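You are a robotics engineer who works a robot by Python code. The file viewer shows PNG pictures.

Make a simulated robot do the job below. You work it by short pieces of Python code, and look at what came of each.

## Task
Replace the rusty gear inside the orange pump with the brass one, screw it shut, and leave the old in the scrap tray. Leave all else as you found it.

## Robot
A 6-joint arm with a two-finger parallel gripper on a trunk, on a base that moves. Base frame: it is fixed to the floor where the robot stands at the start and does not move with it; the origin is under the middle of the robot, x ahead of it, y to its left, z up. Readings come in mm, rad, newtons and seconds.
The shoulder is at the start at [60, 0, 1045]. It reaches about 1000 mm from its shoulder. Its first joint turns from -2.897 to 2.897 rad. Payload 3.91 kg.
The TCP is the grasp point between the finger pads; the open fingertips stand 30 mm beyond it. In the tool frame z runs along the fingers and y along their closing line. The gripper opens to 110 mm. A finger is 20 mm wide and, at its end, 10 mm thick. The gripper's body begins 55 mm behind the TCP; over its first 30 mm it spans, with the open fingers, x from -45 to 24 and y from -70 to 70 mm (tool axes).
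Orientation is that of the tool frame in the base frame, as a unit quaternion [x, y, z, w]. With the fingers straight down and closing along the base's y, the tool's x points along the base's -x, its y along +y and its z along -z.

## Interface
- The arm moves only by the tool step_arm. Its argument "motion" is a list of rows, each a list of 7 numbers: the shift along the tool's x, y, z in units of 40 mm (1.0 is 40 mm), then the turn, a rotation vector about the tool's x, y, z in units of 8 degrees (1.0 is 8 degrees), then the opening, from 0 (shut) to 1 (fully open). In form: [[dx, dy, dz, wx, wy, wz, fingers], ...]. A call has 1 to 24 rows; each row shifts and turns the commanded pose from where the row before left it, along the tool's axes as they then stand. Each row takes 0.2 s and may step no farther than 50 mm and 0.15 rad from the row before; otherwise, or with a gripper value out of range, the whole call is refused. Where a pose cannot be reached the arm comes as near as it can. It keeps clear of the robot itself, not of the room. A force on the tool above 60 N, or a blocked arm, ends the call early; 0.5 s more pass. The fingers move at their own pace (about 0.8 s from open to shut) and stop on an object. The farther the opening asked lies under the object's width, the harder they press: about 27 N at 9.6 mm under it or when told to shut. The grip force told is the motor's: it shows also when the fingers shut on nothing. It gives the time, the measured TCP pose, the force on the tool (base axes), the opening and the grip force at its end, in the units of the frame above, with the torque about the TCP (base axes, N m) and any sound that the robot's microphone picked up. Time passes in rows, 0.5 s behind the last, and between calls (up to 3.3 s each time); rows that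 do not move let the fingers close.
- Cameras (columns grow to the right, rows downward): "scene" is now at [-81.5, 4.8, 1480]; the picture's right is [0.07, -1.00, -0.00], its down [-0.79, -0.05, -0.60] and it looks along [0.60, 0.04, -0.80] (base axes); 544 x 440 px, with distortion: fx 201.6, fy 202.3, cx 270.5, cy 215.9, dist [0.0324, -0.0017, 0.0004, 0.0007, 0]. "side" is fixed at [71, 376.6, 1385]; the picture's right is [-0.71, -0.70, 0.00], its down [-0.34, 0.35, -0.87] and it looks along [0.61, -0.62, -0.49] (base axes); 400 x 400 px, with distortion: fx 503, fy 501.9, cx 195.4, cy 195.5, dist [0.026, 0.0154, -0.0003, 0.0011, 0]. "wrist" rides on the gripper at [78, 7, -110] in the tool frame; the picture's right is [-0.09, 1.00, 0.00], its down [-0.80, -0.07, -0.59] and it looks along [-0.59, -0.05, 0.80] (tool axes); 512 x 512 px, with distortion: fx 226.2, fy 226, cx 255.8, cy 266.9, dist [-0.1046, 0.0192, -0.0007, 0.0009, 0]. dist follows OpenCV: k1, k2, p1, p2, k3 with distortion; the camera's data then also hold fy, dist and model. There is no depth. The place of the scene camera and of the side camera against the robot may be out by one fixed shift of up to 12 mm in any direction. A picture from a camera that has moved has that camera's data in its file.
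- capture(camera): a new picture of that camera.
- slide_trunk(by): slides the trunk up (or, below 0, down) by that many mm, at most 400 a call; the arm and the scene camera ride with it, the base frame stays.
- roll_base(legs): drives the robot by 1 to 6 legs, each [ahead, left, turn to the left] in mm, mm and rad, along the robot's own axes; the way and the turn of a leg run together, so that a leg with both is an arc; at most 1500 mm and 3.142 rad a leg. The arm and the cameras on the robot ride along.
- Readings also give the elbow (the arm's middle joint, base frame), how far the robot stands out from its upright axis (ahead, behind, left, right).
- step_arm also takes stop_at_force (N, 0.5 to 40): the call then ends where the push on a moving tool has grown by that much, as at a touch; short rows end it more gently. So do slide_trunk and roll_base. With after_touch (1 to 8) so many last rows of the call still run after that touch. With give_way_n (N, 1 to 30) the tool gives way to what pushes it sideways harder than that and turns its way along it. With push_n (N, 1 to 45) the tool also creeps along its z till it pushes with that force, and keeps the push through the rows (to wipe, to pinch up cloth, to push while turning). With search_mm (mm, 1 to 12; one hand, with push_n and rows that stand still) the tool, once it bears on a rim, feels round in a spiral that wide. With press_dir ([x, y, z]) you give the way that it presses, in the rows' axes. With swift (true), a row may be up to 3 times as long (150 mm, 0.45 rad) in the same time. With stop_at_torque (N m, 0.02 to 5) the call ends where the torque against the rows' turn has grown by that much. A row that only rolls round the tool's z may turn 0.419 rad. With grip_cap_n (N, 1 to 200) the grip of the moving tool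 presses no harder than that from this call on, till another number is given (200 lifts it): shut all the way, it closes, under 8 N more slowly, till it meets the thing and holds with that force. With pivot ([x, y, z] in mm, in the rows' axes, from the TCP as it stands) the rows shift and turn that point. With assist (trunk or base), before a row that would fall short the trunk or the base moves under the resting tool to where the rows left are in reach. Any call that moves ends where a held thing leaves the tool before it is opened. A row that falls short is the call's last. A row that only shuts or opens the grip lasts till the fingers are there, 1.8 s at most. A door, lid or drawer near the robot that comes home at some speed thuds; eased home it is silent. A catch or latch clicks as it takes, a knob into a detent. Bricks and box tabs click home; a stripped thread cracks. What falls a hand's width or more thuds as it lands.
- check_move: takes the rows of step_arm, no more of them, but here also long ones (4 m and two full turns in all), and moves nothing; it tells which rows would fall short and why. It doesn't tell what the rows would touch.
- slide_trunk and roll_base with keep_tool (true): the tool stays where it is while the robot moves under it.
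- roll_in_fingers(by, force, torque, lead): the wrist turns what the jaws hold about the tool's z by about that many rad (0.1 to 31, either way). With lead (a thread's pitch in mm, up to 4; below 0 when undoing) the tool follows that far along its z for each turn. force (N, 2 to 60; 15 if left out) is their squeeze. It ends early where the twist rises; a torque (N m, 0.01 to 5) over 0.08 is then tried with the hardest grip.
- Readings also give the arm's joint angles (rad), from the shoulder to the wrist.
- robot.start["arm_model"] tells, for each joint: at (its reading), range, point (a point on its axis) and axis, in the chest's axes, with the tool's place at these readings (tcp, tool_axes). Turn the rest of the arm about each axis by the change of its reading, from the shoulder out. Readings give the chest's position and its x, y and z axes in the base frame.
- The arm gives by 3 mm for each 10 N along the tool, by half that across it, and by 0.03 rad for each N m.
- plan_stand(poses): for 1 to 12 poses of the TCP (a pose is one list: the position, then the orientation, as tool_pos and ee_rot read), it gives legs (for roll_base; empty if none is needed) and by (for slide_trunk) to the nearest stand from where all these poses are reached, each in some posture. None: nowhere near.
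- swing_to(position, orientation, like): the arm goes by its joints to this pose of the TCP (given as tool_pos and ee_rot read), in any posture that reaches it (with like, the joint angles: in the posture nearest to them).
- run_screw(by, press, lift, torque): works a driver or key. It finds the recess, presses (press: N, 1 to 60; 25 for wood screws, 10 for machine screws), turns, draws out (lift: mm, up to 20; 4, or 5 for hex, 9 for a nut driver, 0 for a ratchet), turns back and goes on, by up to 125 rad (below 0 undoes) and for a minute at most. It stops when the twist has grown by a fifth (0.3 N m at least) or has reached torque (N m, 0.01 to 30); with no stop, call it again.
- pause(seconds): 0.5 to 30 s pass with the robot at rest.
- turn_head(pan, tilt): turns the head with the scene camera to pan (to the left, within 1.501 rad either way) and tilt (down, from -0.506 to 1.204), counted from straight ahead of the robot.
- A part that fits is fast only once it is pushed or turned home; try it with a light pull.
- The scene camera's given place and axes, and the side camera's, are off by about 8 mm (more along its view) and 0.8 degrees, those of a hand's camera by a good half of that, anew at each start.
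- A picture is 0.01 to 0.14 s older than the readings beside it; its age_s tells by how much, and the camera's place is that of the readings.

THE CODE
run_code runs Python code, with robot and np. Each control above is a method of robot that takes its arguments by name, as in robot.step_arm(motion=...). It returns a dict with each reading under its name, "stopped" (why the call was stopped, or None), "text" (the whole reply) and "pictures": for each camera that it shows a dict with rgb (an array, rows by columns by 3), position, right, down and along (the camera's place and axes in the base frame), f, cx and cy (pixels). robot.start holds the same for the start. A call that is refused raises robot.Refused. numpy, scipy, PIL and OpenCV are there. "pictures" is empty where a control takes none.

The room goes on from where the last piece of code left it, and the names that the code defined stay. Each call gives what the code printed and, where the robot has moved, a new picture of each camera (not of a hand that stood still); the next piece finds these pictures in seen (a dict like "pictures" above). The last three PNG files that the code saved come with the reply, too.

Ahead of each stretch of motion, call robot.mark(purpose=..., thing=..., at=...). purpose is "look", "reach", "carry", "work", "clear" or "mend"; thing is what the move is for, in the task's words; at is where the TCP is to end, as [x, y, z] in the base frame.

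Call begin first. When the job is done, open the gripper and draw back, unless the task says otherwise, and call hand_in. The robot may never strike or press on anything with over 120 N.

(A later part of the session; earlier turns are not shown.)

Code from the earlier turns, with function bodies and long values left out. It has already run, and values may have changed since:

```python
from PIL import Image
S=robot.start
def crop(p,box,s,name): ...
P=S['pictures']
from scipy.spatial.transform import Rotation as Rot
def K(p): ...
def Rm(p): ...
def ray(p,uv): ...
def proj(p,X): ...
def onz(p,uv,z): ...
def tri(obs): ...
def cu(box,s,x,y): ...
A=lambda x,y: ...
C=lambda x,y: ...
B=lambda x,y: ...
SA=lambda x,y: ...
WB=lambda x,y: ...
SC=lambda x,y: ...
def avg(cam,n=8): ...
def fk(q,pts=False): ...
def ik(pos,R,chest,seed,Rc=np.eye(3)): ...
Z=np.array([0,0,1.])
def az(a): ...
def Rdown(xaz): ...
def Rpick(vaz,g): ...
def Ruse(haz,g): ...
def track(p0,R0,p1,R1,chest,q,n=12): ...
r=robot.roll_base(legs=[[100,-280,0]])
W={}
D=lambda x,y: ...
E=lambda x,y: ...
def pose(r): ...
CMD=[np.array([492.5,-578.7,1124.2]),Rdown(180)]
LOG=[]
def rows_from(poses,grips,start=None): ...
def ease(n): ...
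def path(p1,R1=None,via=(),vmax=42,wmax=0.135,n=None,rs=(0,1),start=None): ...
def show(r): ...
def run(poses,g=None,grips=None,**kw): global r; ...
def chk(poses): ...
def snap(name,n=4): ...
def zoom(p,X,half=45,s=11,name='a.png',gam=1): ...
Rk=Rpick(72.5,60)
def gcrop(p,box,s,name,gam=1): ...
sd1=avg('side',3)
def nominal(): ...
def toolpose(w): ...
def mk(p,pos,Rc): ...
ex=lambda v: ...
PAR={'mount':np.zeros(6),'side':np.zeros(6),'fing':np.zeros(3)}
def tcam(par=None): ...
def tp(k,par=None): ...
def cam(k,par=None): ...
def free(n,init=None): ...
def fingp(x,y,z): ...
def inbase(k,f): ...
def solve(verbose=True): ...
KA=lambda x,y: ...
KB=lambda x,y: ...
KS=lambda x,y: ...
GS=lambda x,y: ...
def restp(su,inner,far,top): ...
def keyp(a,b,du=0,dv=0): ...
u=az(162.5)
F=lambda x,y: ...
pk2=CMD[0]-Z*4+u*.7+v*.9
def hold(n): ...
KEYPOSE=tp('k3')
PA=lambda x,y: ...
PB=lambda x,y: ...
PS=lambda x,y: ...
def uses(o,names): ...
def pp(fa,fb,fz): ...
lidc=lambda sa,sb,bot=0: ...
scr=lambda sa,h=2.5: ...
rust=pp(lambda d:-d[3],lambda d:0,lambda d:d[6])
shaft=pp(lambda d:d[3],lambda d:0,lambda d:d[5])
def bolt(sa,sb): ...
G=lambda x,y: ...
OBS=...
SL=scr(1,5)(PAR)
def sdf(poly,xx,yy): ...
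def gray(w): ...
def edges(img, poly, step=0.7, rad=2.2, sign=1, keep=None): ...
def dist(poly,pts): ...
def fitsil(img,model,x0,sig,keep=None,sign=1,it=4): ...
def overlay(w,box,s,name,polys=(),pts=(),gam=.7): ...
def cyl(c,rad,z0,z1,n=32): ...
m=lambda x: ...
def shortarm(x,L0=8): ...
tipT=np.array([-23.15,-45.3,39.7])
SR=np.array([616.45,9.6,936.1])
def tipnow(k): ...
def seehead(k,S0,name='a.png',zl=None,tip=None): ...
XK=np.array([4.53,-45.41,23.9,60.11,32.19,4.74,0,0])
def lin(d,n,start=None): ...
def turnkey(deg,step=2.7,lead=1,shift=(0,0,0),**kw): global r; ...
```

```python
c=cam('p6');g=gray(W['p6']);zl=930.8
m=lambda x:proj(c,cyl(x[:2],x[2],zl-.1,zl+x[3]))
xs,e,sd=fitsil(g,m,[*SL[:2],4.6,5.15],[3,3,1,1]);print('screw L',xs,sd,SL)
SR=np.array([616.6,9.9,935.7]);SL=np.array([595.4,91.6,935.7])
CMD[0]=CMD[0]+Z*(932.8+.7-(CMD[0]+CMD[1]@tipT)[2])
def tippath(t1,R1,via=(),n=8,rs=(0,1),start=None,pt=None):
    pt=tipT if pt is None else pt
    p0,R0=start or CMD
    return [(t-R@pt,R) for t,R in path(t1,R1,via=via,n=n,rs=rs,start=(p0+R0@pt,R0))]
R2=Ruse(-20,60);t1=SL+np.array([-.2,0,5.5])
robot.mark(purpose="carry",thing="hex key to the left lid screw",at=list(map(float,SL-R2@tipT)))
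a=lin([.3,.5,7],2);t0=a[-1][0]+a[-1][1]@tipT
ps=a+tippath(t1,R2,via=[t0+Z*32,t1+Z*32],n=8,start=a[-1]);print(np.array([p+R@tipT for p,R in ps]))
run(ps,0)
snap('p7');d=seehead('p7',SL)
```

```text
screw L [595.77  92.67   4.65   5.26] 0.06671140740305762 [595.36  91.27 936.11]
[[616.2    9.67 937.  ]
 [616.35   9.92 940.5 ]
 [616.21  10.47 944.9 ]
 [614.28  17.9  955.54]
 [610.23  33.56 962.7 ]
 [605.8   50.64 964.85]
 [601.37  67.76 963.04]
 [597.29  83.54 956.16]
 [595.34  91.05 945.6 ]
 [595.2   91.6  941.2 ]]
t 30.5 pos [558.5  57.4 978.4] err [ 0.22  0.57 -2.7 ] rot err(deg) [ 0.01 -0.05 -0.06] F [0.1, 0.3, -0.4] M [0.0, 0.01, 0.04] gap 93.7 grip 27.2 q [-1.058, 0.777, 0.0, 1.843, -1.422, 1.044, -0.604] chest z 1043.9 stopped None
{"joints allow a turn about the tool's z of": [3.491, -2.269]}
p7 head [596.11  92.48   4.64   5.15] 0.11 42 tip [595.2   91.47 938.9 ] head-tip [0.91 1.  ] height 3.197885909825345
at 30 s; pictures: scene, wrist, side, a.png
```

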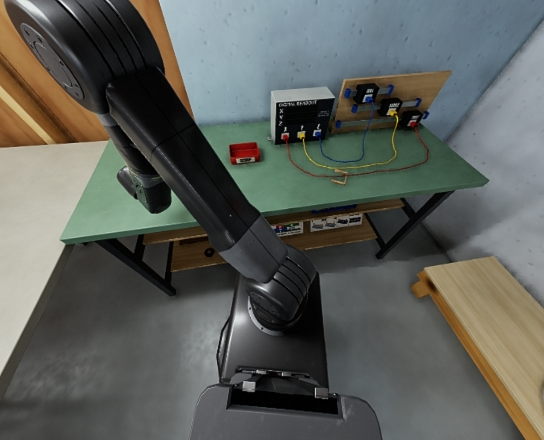

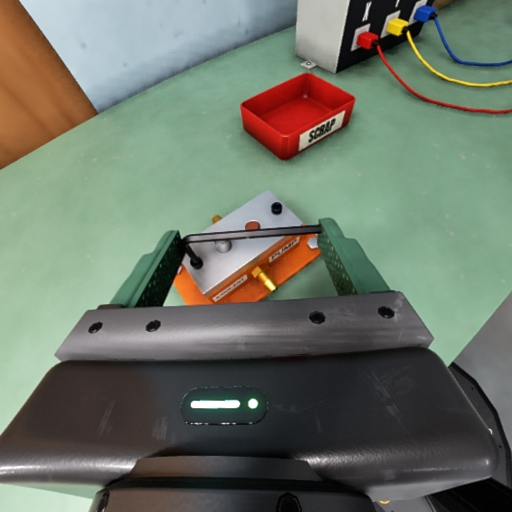

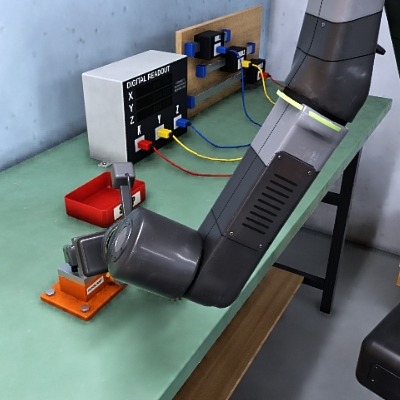

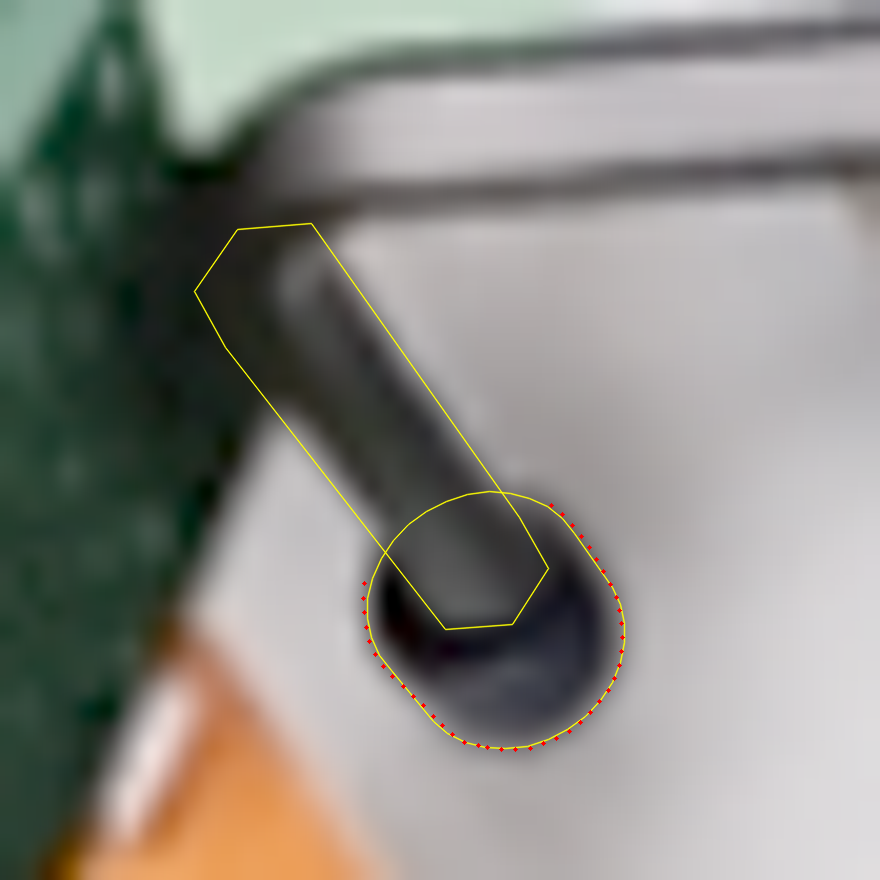

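```python
SL=np.array([595.9,92.4,935.7])
robot.mark(purpose="work",thing="set the hex key in the left lid screw and loosen it",at=list(map(float,SL-Z*2.5-Ruse(10,60)@tipT)))
a=lin(d-Z*1.5,1);ps=a+lin(-Z*6,12,a[-1])
run(ps,0,stop_at_force=3)
CMD[0],CMD[1]=LOG[-1][1].copy(),LOG[-1][2].copy();CMD[0][2]=r['tool_pos'][2]+2.2
snap('p8');d=seehead('p8',np.r_[SL[:2],tipnow('p8')[2]])
```

```text
t 32.5 pos [559.2  58.  974.9] err [0.02 0.16 1.3 ] rot err(deg) [-0.13  0.07 -0.03] F [-1.2, 0.7, -0.2] M [0.01, 0.04, 0.01] gap 93.6 grip 27.1 q [-1.056, 0.784, 0.0, 1.84, -1.428, 1.042, -0.604] chest z 1043.8 stopped stopped in row 7: the force on the tool changed by as much as was asked; the commanded pose now lies on the row's line, as far along as the tool got
{"joints allow a turn about the tool's z of": [3.491, -2.269], 'stopped in row 7': "the force on the tool changed by as much as was asked; the commanded pose now lies on the row's line, as far along as the tool got"}
p8 head [595.26  92.28   4.61   5.15] 0.12 42 tip [596.12  92.72 935.62] head-tip [-0.87 -0.45] height 0.0
at 32 s; pictures: scene, wrist, side, a.png
```

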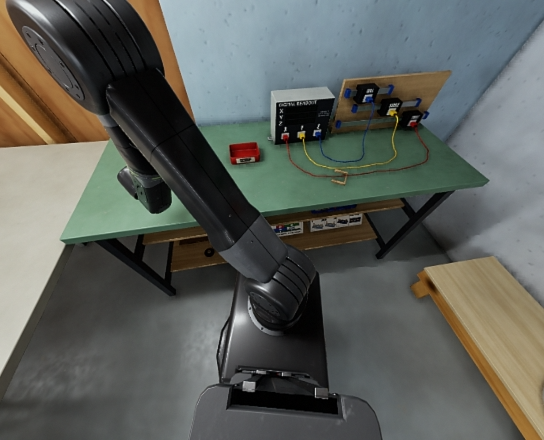

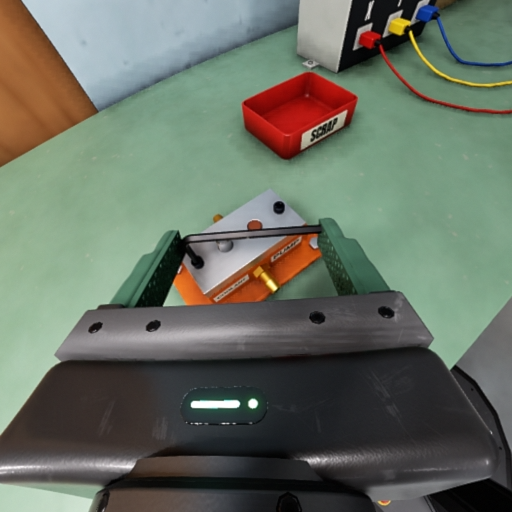

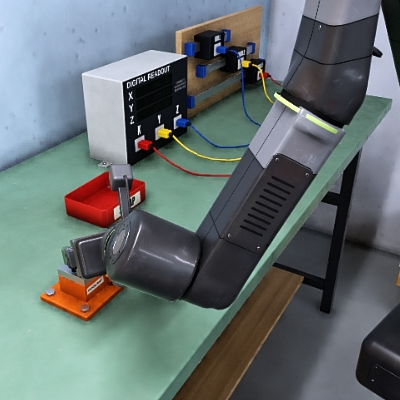

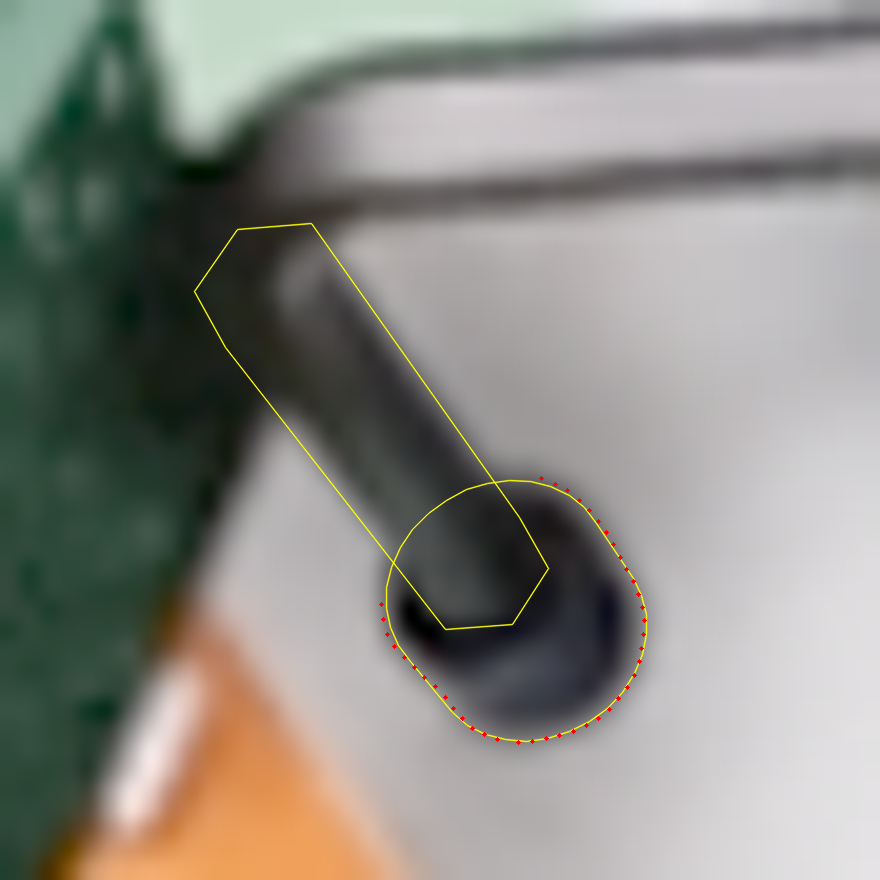

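```python
turnkey(-58,step=2.7,push_n=5,stop_at_torque=.12,lead=1,shift=(-.55,-.35,0))
snap('p9');d=seehead('p9',SL)
```

```text
t 37.6 pos [547.7 105.1 972.4] err [ 1.19 -0.04 -4.7 ] rot err(deg) [-0.41 -0.11  0.22] F [-0.8, -0.6, 3.0] M [-0.02, -0.07, -0.02] gap 93.7 grip 26.6 q [-1.087, 1.101, 0.0, 1.054, -0.618, 1.857, -0.59] chest z 1044.4 stopped None
{"joints allow a turn about the tool's z of": [3.491, -2.269]}
turned -58 heading -77.8 tip [596.88  92.11 932.69] M about tip [0.04 0.05 0.02]
p9 head [596.87  90.94   4.67   5.15] 0.08 44 tip [597.05  91.3  933.14] head-tip [-0.18 -0.36] height -2.559590072203605
at 38 s; pictures: scene, wrist, side, a.png
```

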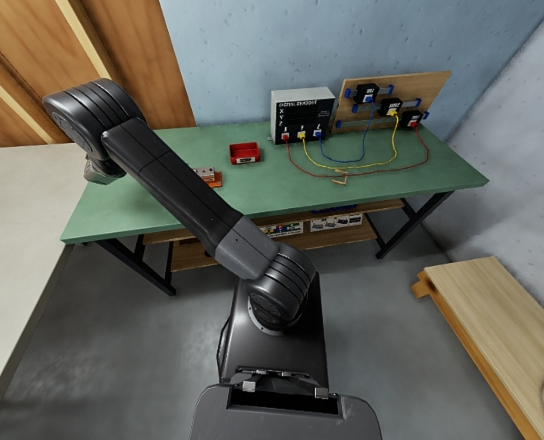

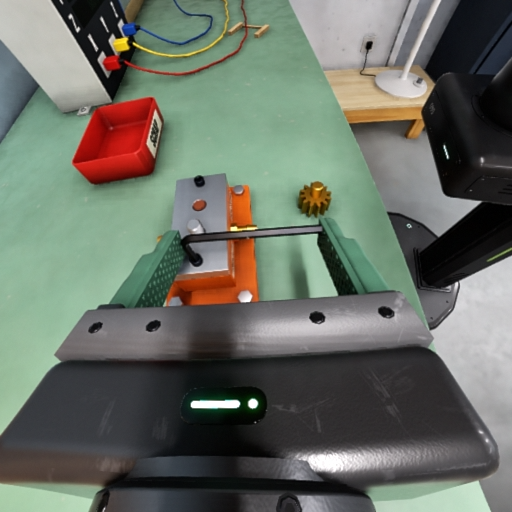

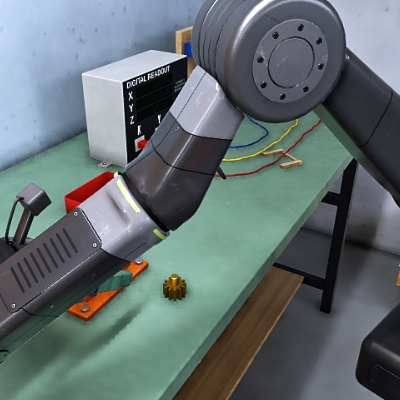

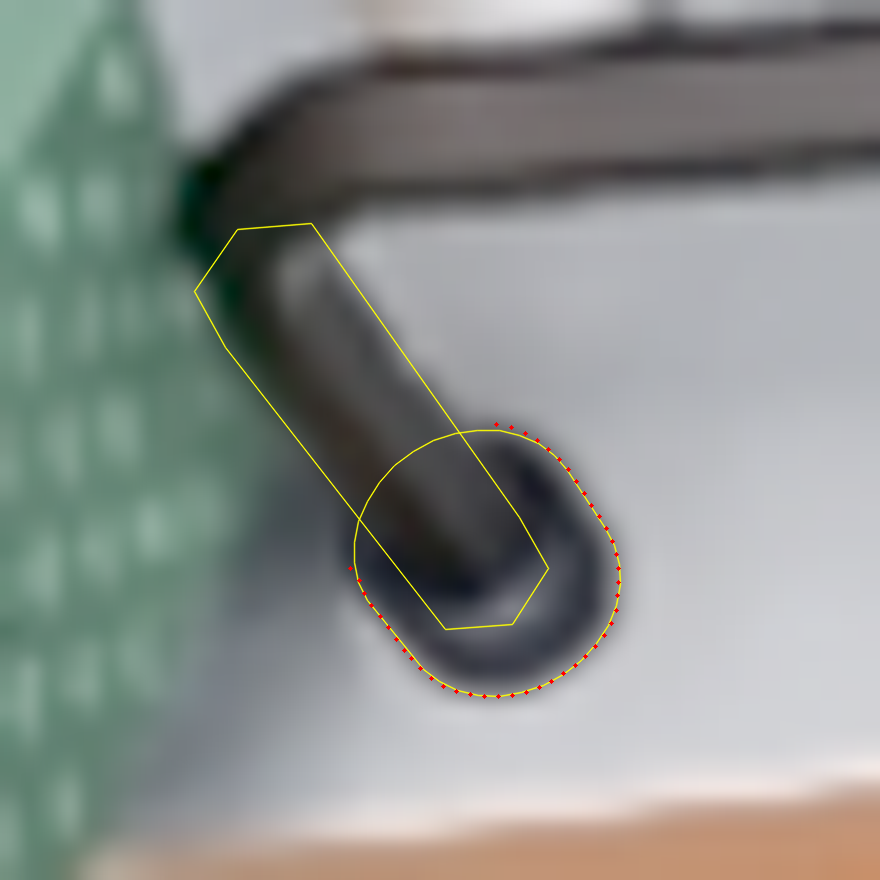

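```python
CMD[0][2]=r['tool_pos'][2]+1.5
turnkey(-9,step=3,push_n=5,stop_at_torque=.15,lead=0)
snap('p10');d=seehead('p10',SL)
```

```text
t 38.7 pos [548.3 113.2 972.2] err [-0.83  0.54 -1.7 ] rot err(deg) [-0.27 -0.24 -0.16] F [-2.8, -0.6, 2.3] M [-0.08, -0.04, 0.0] gap 93.7 grip 26.6 q [-1.059, 1.155, 0.0, 0.92, -0.531, 1.986, -0.531] chest z 1044.4 stopped None
{"joints allow a turn about the tool's z of": [3.491, -2.443]}
turned -9 heading -87.0 tip [594.84  92.48 932.59] M about tip [-0.01 -0.04  0.09]
p10 head [595.13  91.2    4.63   5.15] 0.12 43 tip [595.39  91.51 932.93] head-tip [-0.26 -0.3 ] height -2.770302521572603
at 39 s; pictures: scene, wrist, side, a.png
```

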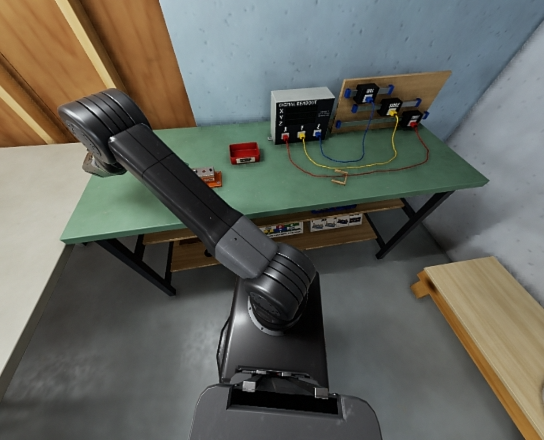

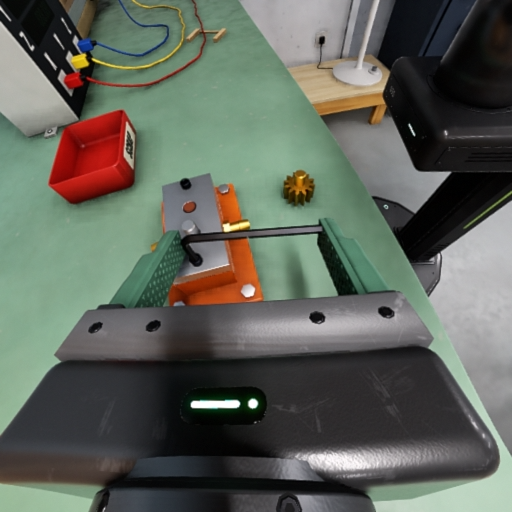

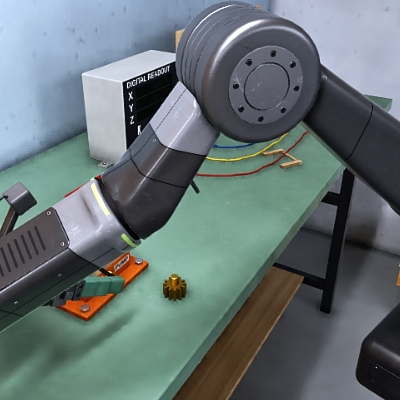

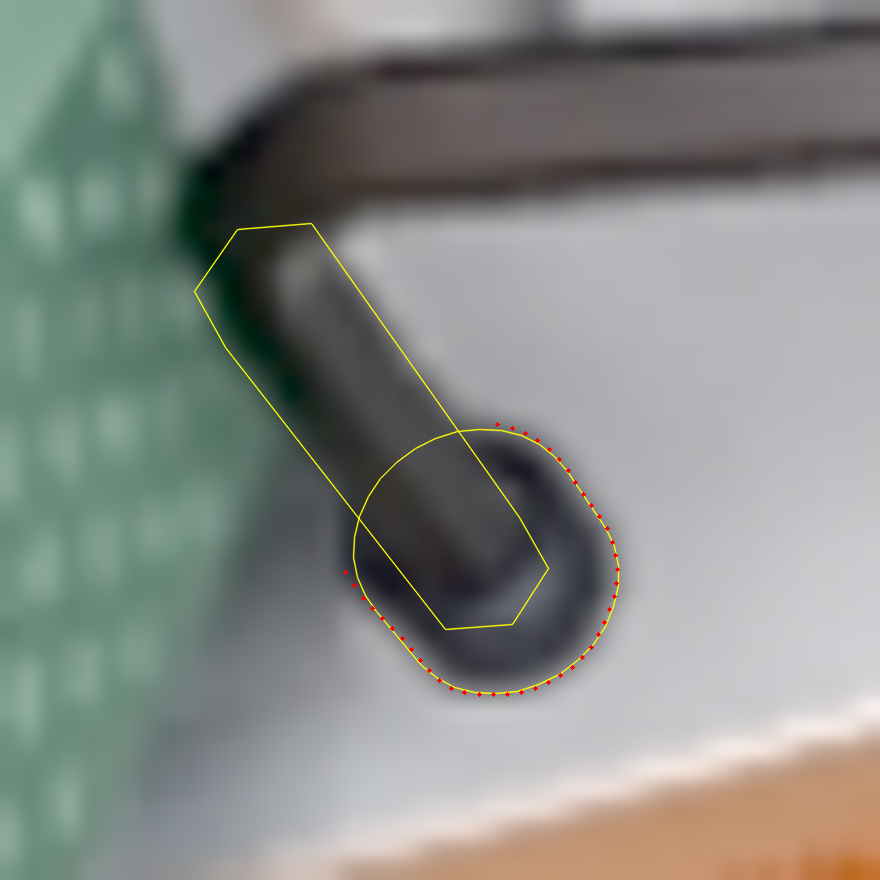

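```python
def meanM(n=2,pt=None):
    pt=tipT if pt is None else pt
    out=[]
    for i in range(n):
        q=robot.pause(seconds=.5);p,R=pose(q)
        if i==0: print({k:v for k,v in q.items() if k not in S})
        out.append(np.r_[q.get('mean force',q['contact_force']),np.array(q['moment'])-np.cross(R@pt/1000,q.get('mean force',q['contact_force']))])
    print(np.array2string(np.array(out),precision=3))
meanM(2)
turnkey(30,step=5,push_n=5,stop_at_torque=.3,lead=0)
```

```text
{'mean force': [-3.06, -0.85, 2.88]}
[[-3.06  -0.85   2.88  -0.006  0.012  0.093]
 [-2.65  -0.32   2.31   0.001  0.022  0.01 ]]
t 41.3 pos [544.8  86.1 971.5] err [-0.34 -0.61 -2.4 ] rot err(deg) [ 0.12 -0.83  0.22] F [-0.2, 0.5, 5.9] M [0.03, -0.24, 0.02] gap 93.7 grip 27.1 q [-1.131, 0.976, 0.0, 1.367, -0.836, 1.545, -0.644] chest z 1044.4 stopped None
{"joints allow a turn about the tool's z of": [3.665, -2.269]}
turned 30 heading -56.3 tip [595.76  91.92 932.35] M about tip [-0.02  0.05 -0.01]
at 41 s; pictures: scene, wrist, side
```

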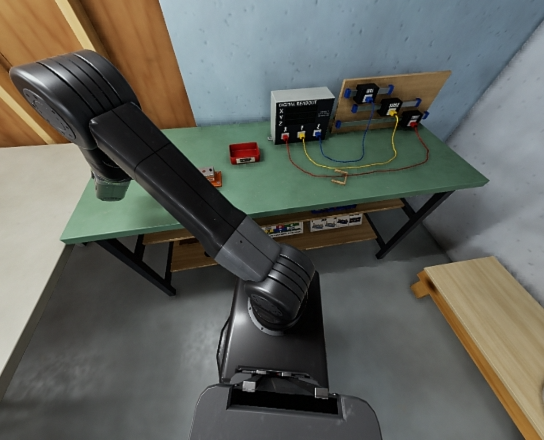

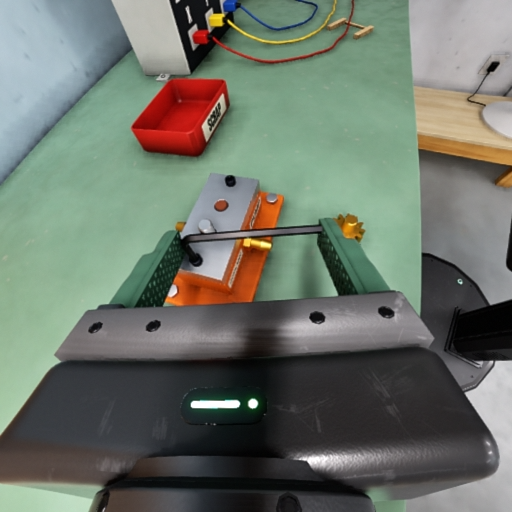

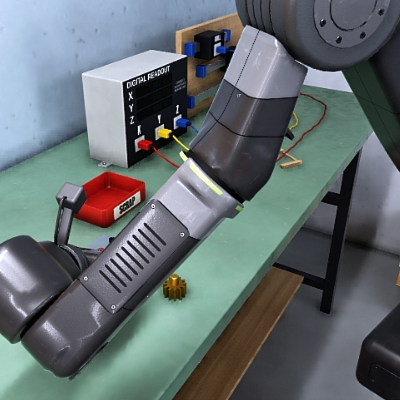

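```python
turnkey(70,step=5,push_n=5,stop_at_torque=.08,lead=0)
snap('p11');d=seehead('p11',SL)
sd2=avg('side',8)
```

```text
t 44.5 pos [583.8  43.1 971.9] err [ 0.27  0.12 -2.  ] rot err(deg) [ 0.67 -0.49 -0.05] F [-0.8, 2.1, 4.4] M [0.29, -0.05, 0.07] gap 93.6 grip 27.2 q [-0.7, 0.695, 0.0, 2.035, -2.489, 0.707, -0.272] chest z 1044.5 stopped None
{"joints allow a turn about the tool's z of": [3.316, -2.618]}
turned 70 heading 13.3 tip [596.21  92.82 932.68] M about tip [-0.01 -0.03  0.  ]
p11 head [595.93  92.11   4.6    5.15] 0.21 42 tip [595.59  92.42 932.73] head-tip [ 0.35 -0.3 ] height -2.974943839276307
at 45 s; pictures: scene, wrist, side, a.png
```

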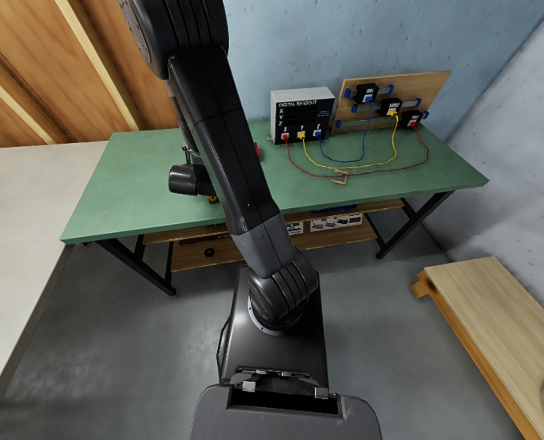

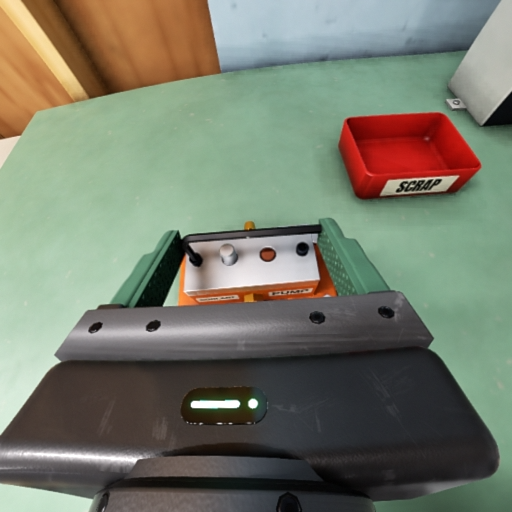

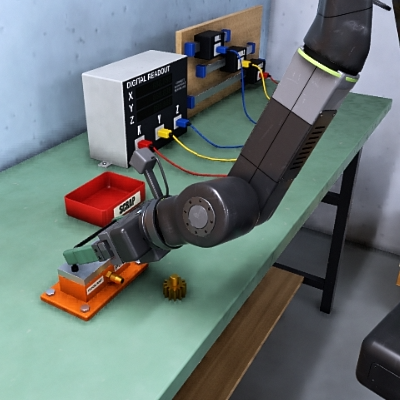

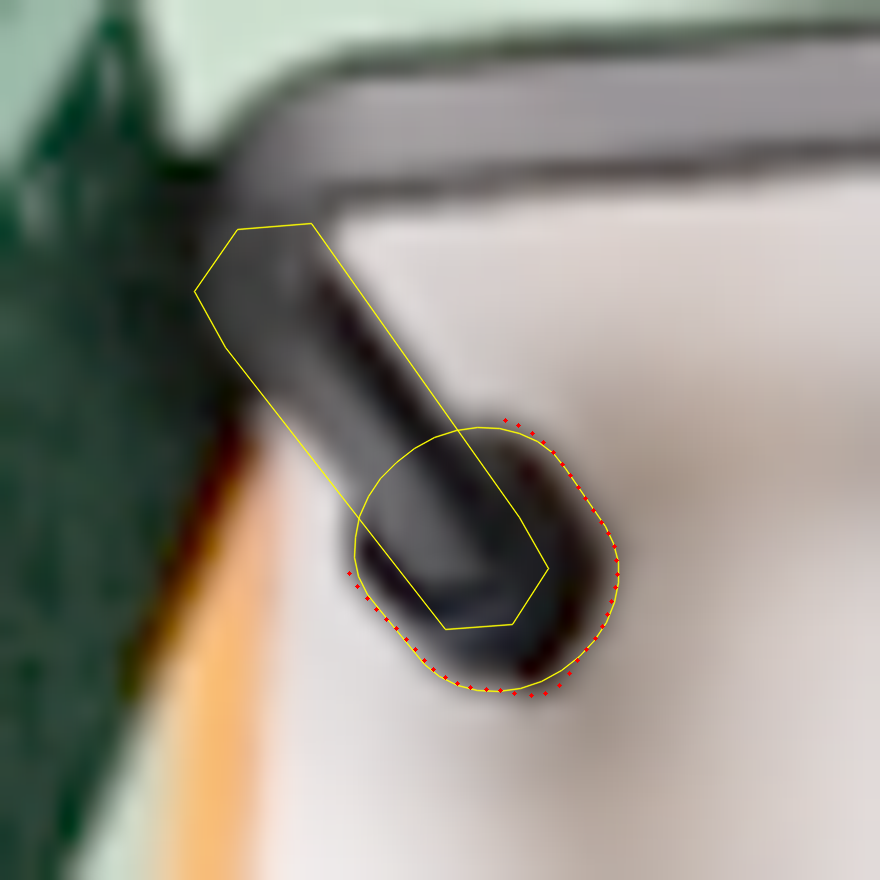

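```python
robot.mark(purpose="carry",thing="hex key back to its rest",at=list(map(float,KEYPOSE[0])))
CMD[0]=tp('p11')[0]+Z*1.5
a=lin([0,0,8],2);pg=pk2+np.array([.5,0,0])
ps=a+path(pg+Z*8,Rk,via=[a[-1][0]+Z*130,pg+Z*200],vmax=47,rs=(.06,.93),start=a[-1]);chk(ps)
q=np.array(r['joint angles']);ch=np.array(r['chest position'])
for p_,R_ in ps:
    q,ok=ik(p_,R_,ch,q);print(p_,q,ok)
```

```text
30 every row is in reach
[583.25  42.65 977.41] [-0.7   0.68  0.    2.03 -2.47  0.68 -0.3 ] True
[583.25  42.65 981.41] [-0.7   0.67  0.    2.03 -2.46  0.67 -0.31] True
[583.26  42.59 983.74] [-0.7   0.66  0.    2.03 -2.45  0.67 -0.32] True
[583.38  41.64 990.64] [-0.7   0.64  0.    2.04 -2.44  0.66 -0.34] True
[ 583.92   37.66 1001.53] [-0.69  0.61  0.    2.04 -2.43  0.63 -0.36] True
[ 585.18   28.19 1014.65] [-0.67  0.57  0.    2.05 -2.43  0.6  -0.38] True
[ 587.33   12.19 1027.93] [-0.64  0.52  0.    2.06 -2.38  0.55 -0.39] True
[ 590.31  -10.08 1040.12] [-0.6   0.46  0.    2.07 -2.31  0.47 -0.4 ] True
[ 594.07  -38.14 1050.73] [-0.54  0.41  0.    2.08 -2.22  0.39 -0.42] True
[ 598.24  -69.36 1059.03] [-0.48  0.36  0.    2.1  -2.09  0.3  -0.47] True
[ 602.5  -101.1  1064.95] [-0.43  0.32  0.    2.1  -1.88  0.23 -0.6 ] True
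[ 606.79 -133.14 1069.  ] [-0.41  0.29  0.    2.1  -1.47  0.2  -0.9 ] True
[ 611.1  -165.33 1071.45] [-0.41  0.27  0.    2.04 -0.89  0.24 -1.37] True
[ 615.42 -197.6  1072.47] [-0.36  0.26  0.    1.95 -0.42  0.32 -1.76] True
[ 619.74 -229.89 1072.14] [-0.26  0.27  0.    1.87 -0.12  0.42 -2.  ] True
[ 624.06 -262.13 1070.49] [-0.15  0.28  0.    1.8   0.07  0.53 -2.14] True
[ 628.36 -294.28 1067.49] [-0.05  0.31  0.    1.73  0.19  0.64 -2.21] True
[ 632.65 -326.27 1063.08] [ 0.05  0.35  0.    1.66  0.28  0.74 -2.25] True
[ 636.9  -358.01 1057.1 ] [ 0.15  0.4   0.    1.6   0.34  0.84 -2.25] True
[ 641.09 -389.37 1049.35] [ 0.23  0.46  0.    1.52  0.38  0.93 -2.24] True
[ 645.22 -420.14 1039.53] [ 0.31  0.53  0.    1.45  0.42  1.03 -2.21] True
[ 649.21 -450.   1027.14] [ 0.38  0.6   0.    1.37  0.45  1.11 -2.17] True
[ 653.   -478.29 1011.5 ] [ 0.44  0.68  0.    1.3   0.47  1.19 -2.11] True
[ 656.19 -502.12  993.2 ] [ 0.49  0.75  0.    1.23  0.5   1.25 -2.06] True
[ 658.46 -519.06  974.21] [ 0.53  0.82  0.    1.17  0.52  1.3  -2.01] True
[ 659.85 -529.43  956.11] [ 0.55  0.86  0.    1.15  0.53  1.31 -2.  ] True
[ 660.54 -534.58  940.7 ] [ 0.55  0.89  0.    1.14  0.53  1.29 -2.02] True
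[ 660.79 -536.49  929.23] [ 0.56  0.91  0.    1.14  0.53  1.27 -2.03] True
[ 660.85 -536.92  922.26] [ 0.56  0.92  0.    1.14  0.53  1.26 -2.03] True
[ 660.86 -536.96  919.94] [ 0.56  0.93  0.    1.14  0.53  1.26 -2.04] True
at 45 s; pictures: scene, wrist, side
```

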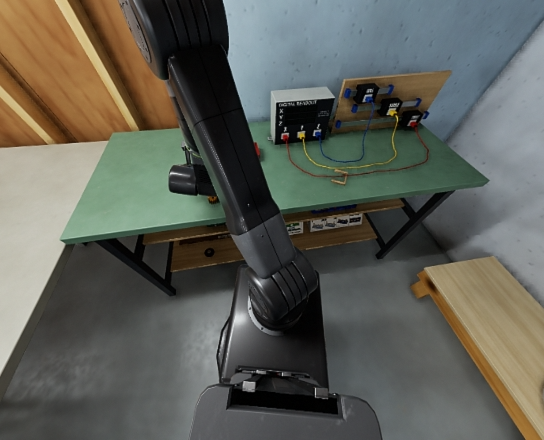

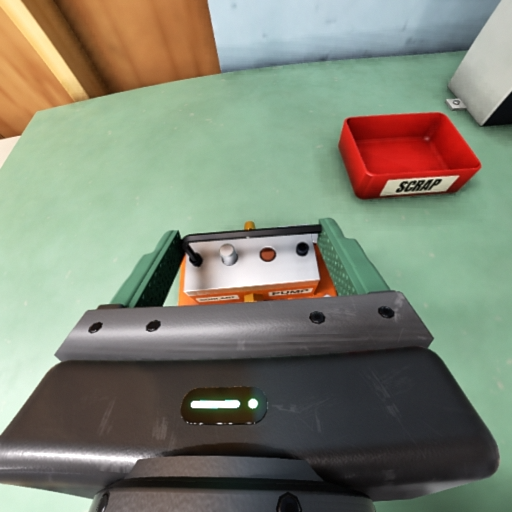

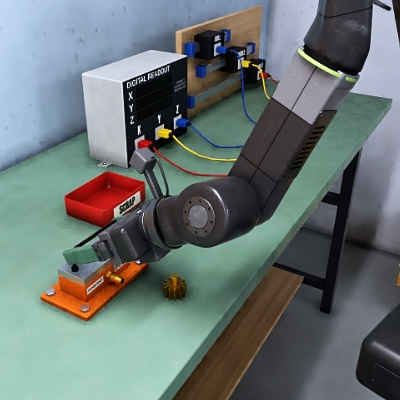

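```python
a=lin([0,0,7],1)
ps=a+path(pg+Z*8,Rk,via=[a[-1][0]+Z*130,pg+Z*130],n=22,rs=(.04,.85),start=a[-1])
rw=np.array(rows_from(ps,[0]*len(ps)));print(np.linalg.norm(rw[:,:3],axis=1).max()*40,np.linalg.norm(rw[:,3:6],axis=1).max()*np.radians(8))
if np.linalg.norm(rw[:,3:6],axis=1).max()*np.radians(8)>.148:
    ps=a+path(pg+Z*8,Rk,via=[a[-1][0]+Z*130,pg+Z*130],n=23,rs=(.02,.99),start=a[-1])
    rw=np.array(rows_from(ps,[0]*len(ps)));print(np.linalg.norm(rw[:,3:6],axis=1).max()*np.radians(8))
print(np.array([p+R@tipT for p,R in ps[:7]]))
run(ps,0)
snap('k5');gcrop(W['k5'],(150,180,350,280),5,'a.png',.7);print(tp('k5')[0]-KEYPOSE[0],np.degrees(Rot.from_matrix(tp('k5')[1]@KEYPOSE[1].T).as_rotvec()))
sd2=avg('side',8)
cs=cam('side')
def sideh(sd,S0,dz0=0):
    g=gray(sd);m=lambda x:proj(cs,cyl(S0[:2],x[2],S0[2]-5+x[1],S0[2]+x[1]))+[x[0],0]
    xs,e,s=fitsil(g,m,[0,dz0,4.7],[2,3,1]);return xs,round(s,2)
for sd in [P['side'],sd1,sd2]: print(sideh(sd,SL),sideh(sd,SR))
im=np.concatenate([sd['rgb'][232:282,60:130] for sd in (sd1,sd2)],0);Image.fromarray((255*(im/255)**.5).astype(np.uint8)).resize((700,1000),Image.BICUBIC).save('b.png')
```

```text
39.59857241333543 0.18091391787758537
0.14481091428233156
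[[ 595.28   91.92  940.51]
 [ 595.3    91.79  943.81]
 [ 595.56   89.83  953.49]
 [ 597.44   82.51  969.01]
 [ 601.04   65.87  985.37]
 [ 606.43   40.1   999.73]
 [ 613.57    6.19 1011.36]]
t 50.8 pos [ 663.1 -536.9  915.6] err [ 2.24  0.06 -4.34] rot err(deg) [-0.17 -0.06  0.22] F [-0.6, 0.8, -0.9] M [0.0, -0.01, -0.02] gap 93.6 grip 27.1 q [0.55, 0.927, 0.0, 1.148, 0.534, 1.25, -2.04] chest z 1044.0 stopped None
{"joints allow a turn about the tool's z of": [5.061, -0.873]}
[2.22 0.15 3.77] [-0.13 -0.16  0.05]
(array([0.74, 1.09, 4.79]), np.float64(0.08)) (array([0.22, 0.56, 4.86]), np.float64(0.08))
(array([0.73, 1.08, 4.79]), np.float64(0.07)) (array([0.22, 0.56, 4.86]), np.float64(0.08))
(array([0.74, 1.27, 4.8 ]), np.float64(0.06)) (array([0.22, 0.64, 4.83]), np.float64(0.08))
at 51 s; pictures: scene, wrist, side, a.png, b.png
```

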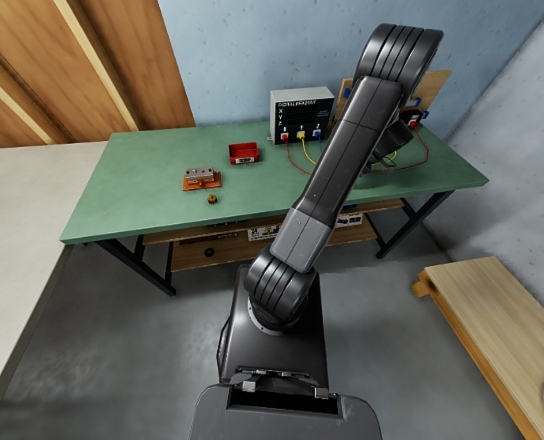

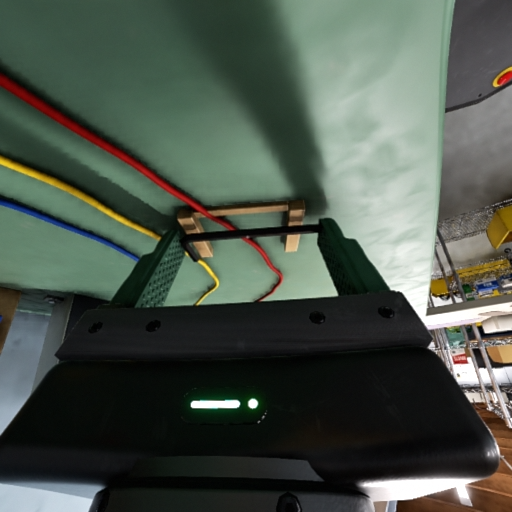

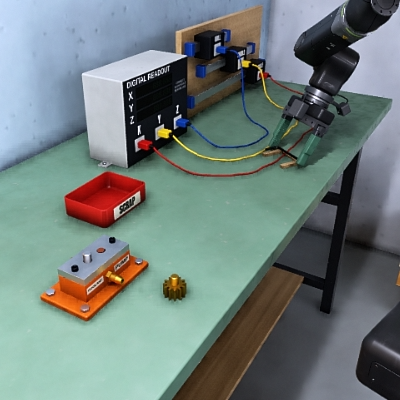

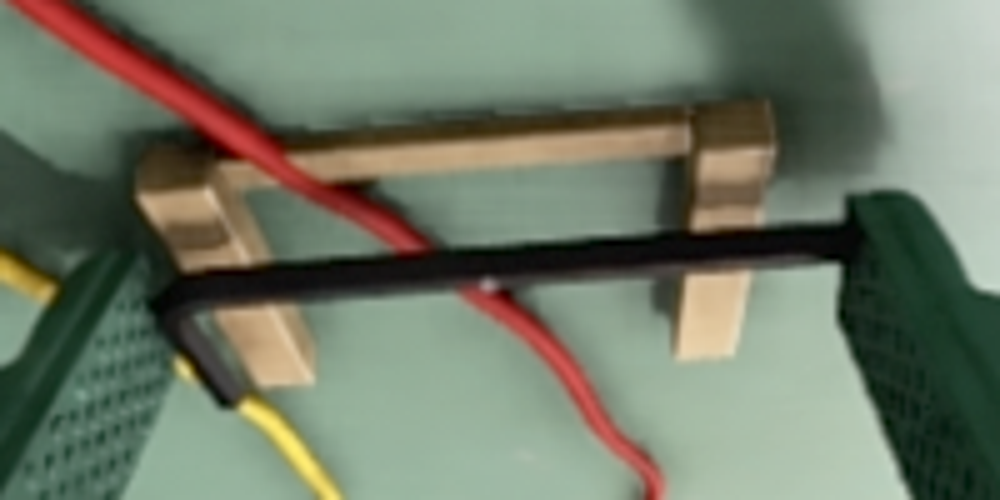

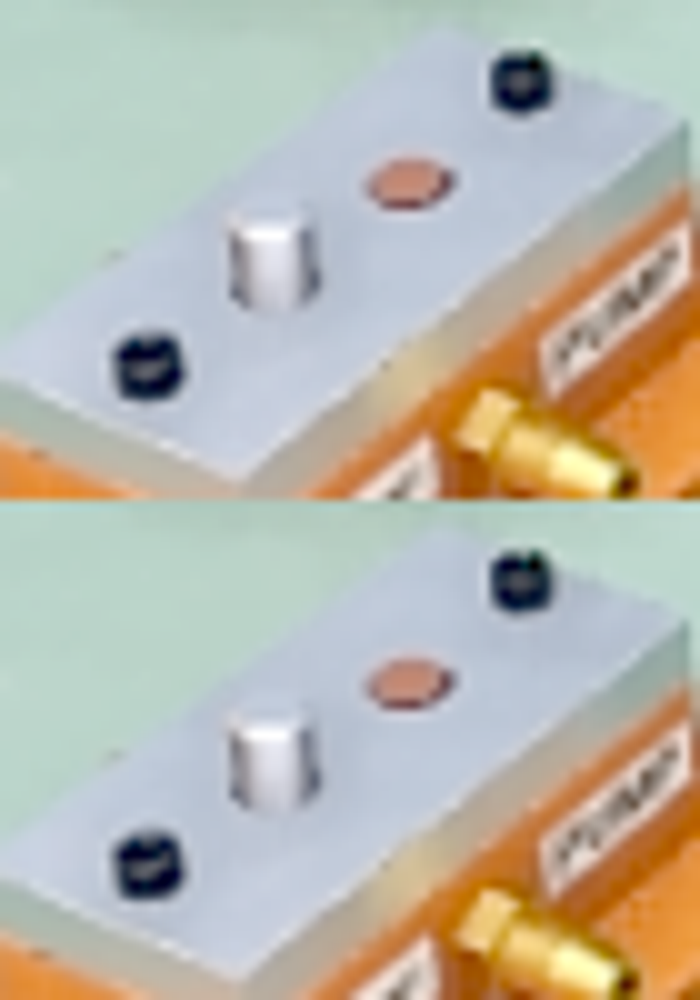

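```python
dd=KEYPOSE[0]-tp('k5')[0]+u*.4
CMD[0],CMD[1]=tp('k5')[0].copy(),Rk.copy()
a=lin([dd[0],dd[1],-1.5],1);a+=lin([0,0,dd[2]+1.5],2,a[-1]);a+=[a[-1]]
run(a+[a[-1]],grips=[0]*4+[103/110])
snap('k6');gcrop(W['k6'],(150,180,350,280),5,'a.png',.7)
robot.mark(purpose="reach",thing="right lid screw",at=[616.6,9.9,962.])
Rv=Rdown(-75.5);t1=SR+Z*(30+14)
a=lin([0,0,14],2)
ps=a+path(t1,Rv,via=[a[-1][0]+Z*130,t1+Z*90],n=20,rs=(.04,.9),start=a[-1])
run(ps,grips=[103/110]*6+[18/110]*(len(ps)-6))
snap('s1');gcrop(W['s1'],(200,190,300,300),9,'b.png',.6)
```

```text
t 52.3 pos [ 660.8 -537.4  913.3] err [-0.15 -0.44  1.16] rot err(deg) [-0.13  0.04 -0.18] F [-0.3, -0.7, 0.2] M [0.02, 0.0, -0.06] gap 102.7 grip 0.0 q [0.552, 0.929, 0.0, 1.159, 0.538, 1.239, -2.042] chest z 1044.0 stopped None
{'mean force': [-0.21, 0.08, -0.2], "joints allow a turn about the tool's z of": [5.061, -0.873]}
t 57.8 pos [614.2   9.3 980.6] err [-2.4 -0.6  0.9] rot err(deg) [-0.07 -0.09 -0.12] F [0.8, 0.5, -0.1] M [-0.02, -0.02, -0.01] gap 18.5 grip 0.1 q [-0.684, 0.707, 0.0, 1.368, -0.003, 1.065, -1.136] chest z 1044.2 stopped None
{"joints allow a turn about the tool's z of": [4.014, -1.745]}
at 58 s; pictures: scene, wrist, side, a.png, b.png
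```

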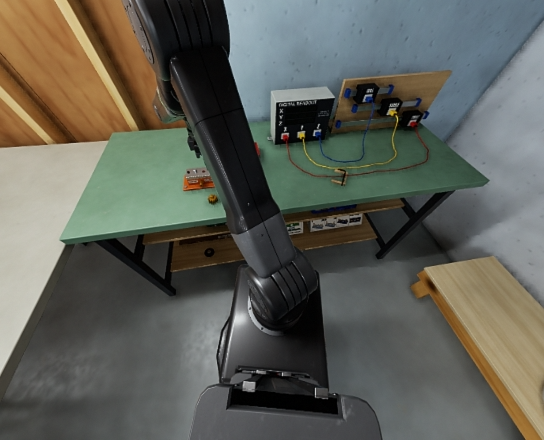

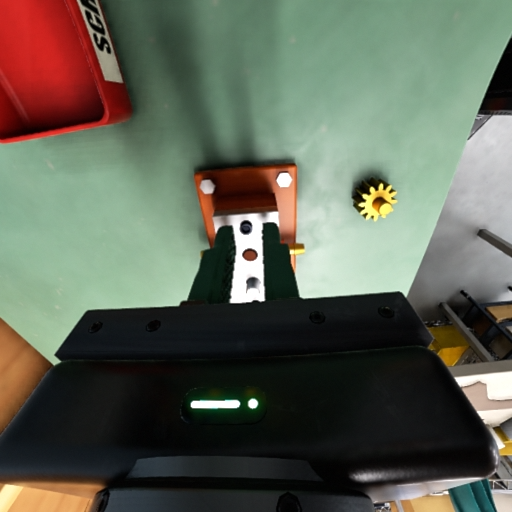

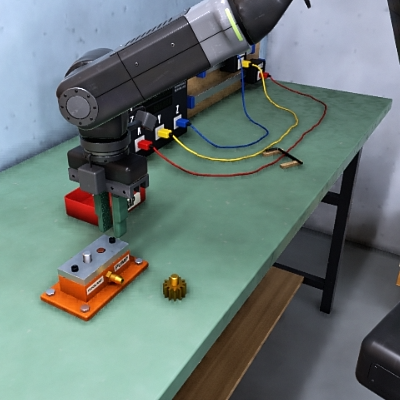

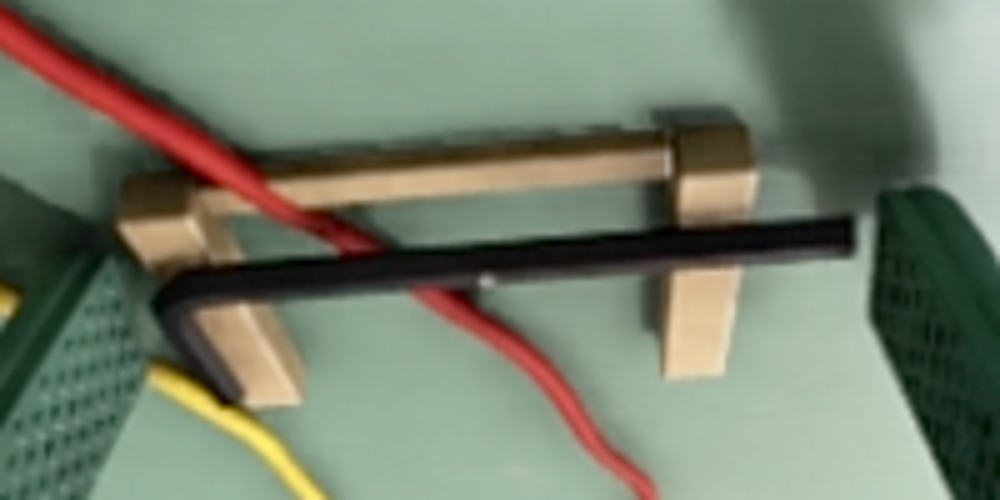

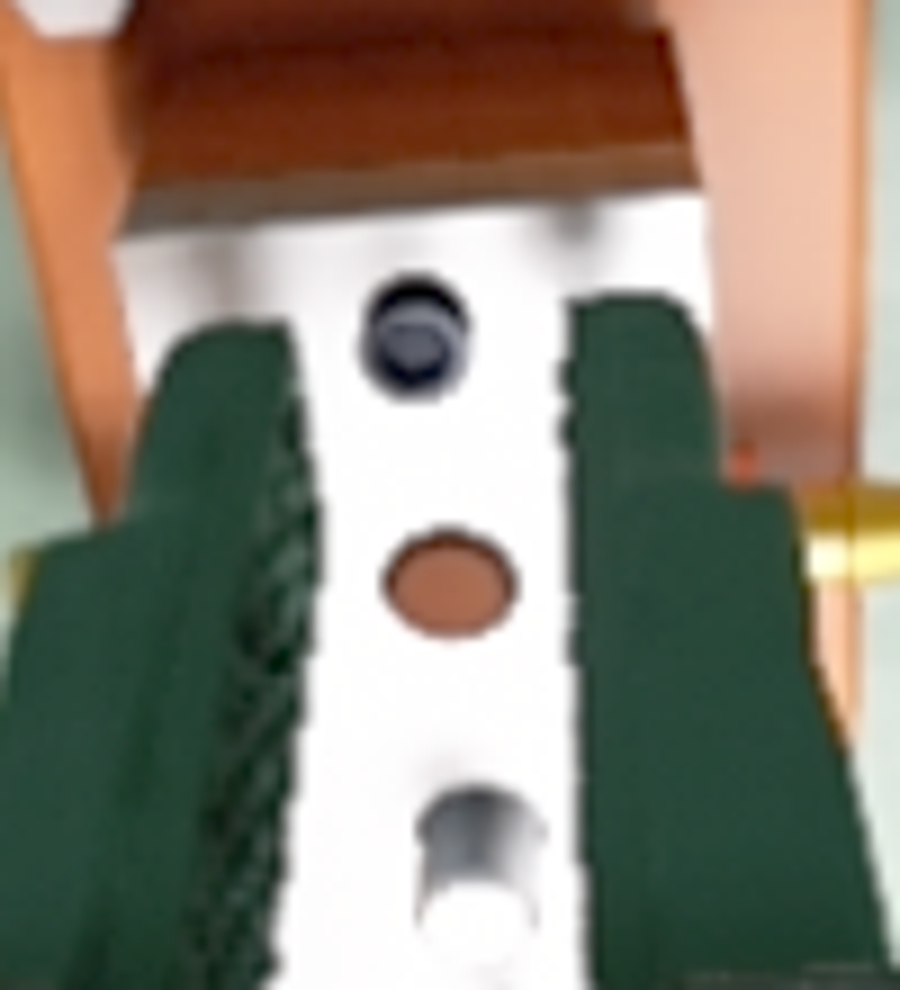

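```python
def screwuv(k,S0,withkey=True,keep=None):
    c=cam(k);g=gray(W[k]);zl=S0[2]-5;kp=proj(tcam(),shortarm(XK))
    m=lambda x:proj(c,cyl(x[:2],x[2],zl-.1,zl+x[3]))
    xs,e,sd=fitsil(g,m,[*S0[:2],4.6,5.15],[3,3,.3,.03],keep=(lambda q:dist(kp,q[None])[0]>1.5) if withkey else keep)
    print(k,xs,round(sd,2),len(e));return proj(c,[*xs[:2],zl+2.5])[0]
for k in ['p2','p4','p5','p6','p7','p9','p10','p11']: OBS.append((k,scr(-1),screwuv(k,SR),.2))
for k in ['p6','p7','p9','p10','p11']: OBS.append((k,scr(1),screwuv(k,SL),.2))
OBS.append(('s1',scr(-1),screwuv('s1',SR,False),.2))
H=lambda x,y:cu((200,190),9,x,y)
OBS+=[('s1',rust,H(450,587),.3),('s1',lidc(-1,-1),H(113,241),.4),('s1',lidc(-1,1),H(704,191),.4),('s1',shaft,H(477,925),.6),
('tool',fingp(10,-9.25,30),H(291,324),.4),('tool',fingp(10,9.25,30),H(568,301),.4)]
solve(False)
print(scr(-1,5)(PAR),scr(1,5)(PAR),tp('s1')[0]);print({k:PAR[k][:3].round(1).tolist() for k in PAR if k.startswith('v_')})
gcrop(W['s1'],(345,170,405,230),16,'a.png',.8)
gcrop(W['p10'],(275,162,325,212),18,'b.png',.6)
```

```text
p2 [616.6    9.21   4.75   5.15] 0.07 43
p4 [617.58   9.26   4.8    5.15] 0.07 45
p5 [616.44   9.87   4.76   5.15] 0.07 45
p6 [616.61  11.02   4.69   5.15] 0.11 43
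p7 [617.41  10.44   4.76   5.15] 0.11 54
p9 [618.15   8.34   4.81   5.16] 0.11 50
p10 [616.24   8.8    4.78   5.16] 0.09 50
p11 [616.92  10.48   4.73   5.15] 0.05 61
p6 [595.83  92.81   4.68   5.15] 0.07 60
p7 [596.19  92.49   4.72   5.15] 0.1 42
p9 [596.92  90.9    4.73   5.15] 0.07 43
p10 [595.19  91.14   4.71   5.15] 0.12 44
p11 [595.99  92.2    4.67   5.15] 0.22 44
s1 [616.41  11.29   4.57   5.15] 0.11 60
mount [ 4.54  0.39  1.88 -0.29  0.03 -0.02] +- [0.23 0.26 0.4  0.07 0.07 0.05]
side [ 1.32  8.81 -5.34  0.11  0.24 -0.64] +- [2.31 1.24 2.29 0.14 0.14 0.11]
fing [-0.55  1.02 -0.1 ] +- [0.1  0.15 0.25]
rest [ 663.88 -545.9   880.7    72.22    9.88   80.06   56.29    6.87] +- [0.28 0.37 0.45 0.14 0.13 0.28 0.27 0.3 ]
key [ 617.35 -517.23  163.     92.88   31.92] +- [0.28 0.44 0.37 0.43 0.75]
gtop [503.14 -15.74 912.88] +- [0.9  0.8  1.02]
pump [605.74  51.1  932.34 104.33] +- [0.18 0.19 0.31 0.09]
pd [51.84 24.73 42.15 15.06 12.36 13.34  0.07] +- [0.2  0.18 0.1  0.21 0.53 0.63 0.34]
bolt [ 64.07  33.07 894.62] +- [0.33 0.33 0.54]
[616.17  10.26 937.34] [595.31  91.94 937.34] [613.75   9.09 980.82]
{'v_w0': [-0.1, 0.0, 0.0], 'v_w1': [0.0, 0.0, -0.0], 'v_k1': [-0.1, -0.1, -0.1], 'v_k2': [0.0, -0.1, 0.1], 'v_k3': [0.2, 0.1, 0.1], 'v_k4': [-0.0, 0.1, -0.0], 'v_p1': [0.1, 0.1, -0.0], 'v_p2': [-0.1, 0.1, -0.1], 'v_p4': [-0.4, 0.3, -0.3], 'v_p5': [0.4, 0.1, 0.2], 'v_p6': [0.2, -0.3, 0.1], 'v_p7': [-0.0, -0.5, -0.0], 'v_p9': [-0.8, 0.0, -0.5], 'v_p10': [0.4, -0.0, 0.0], 'v_p11': [0.0, 0.1, 0.2], 'v_s1': [-0.2, -0.1, 0.0]}
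at 58 s; pictures: a.png, b.png
```

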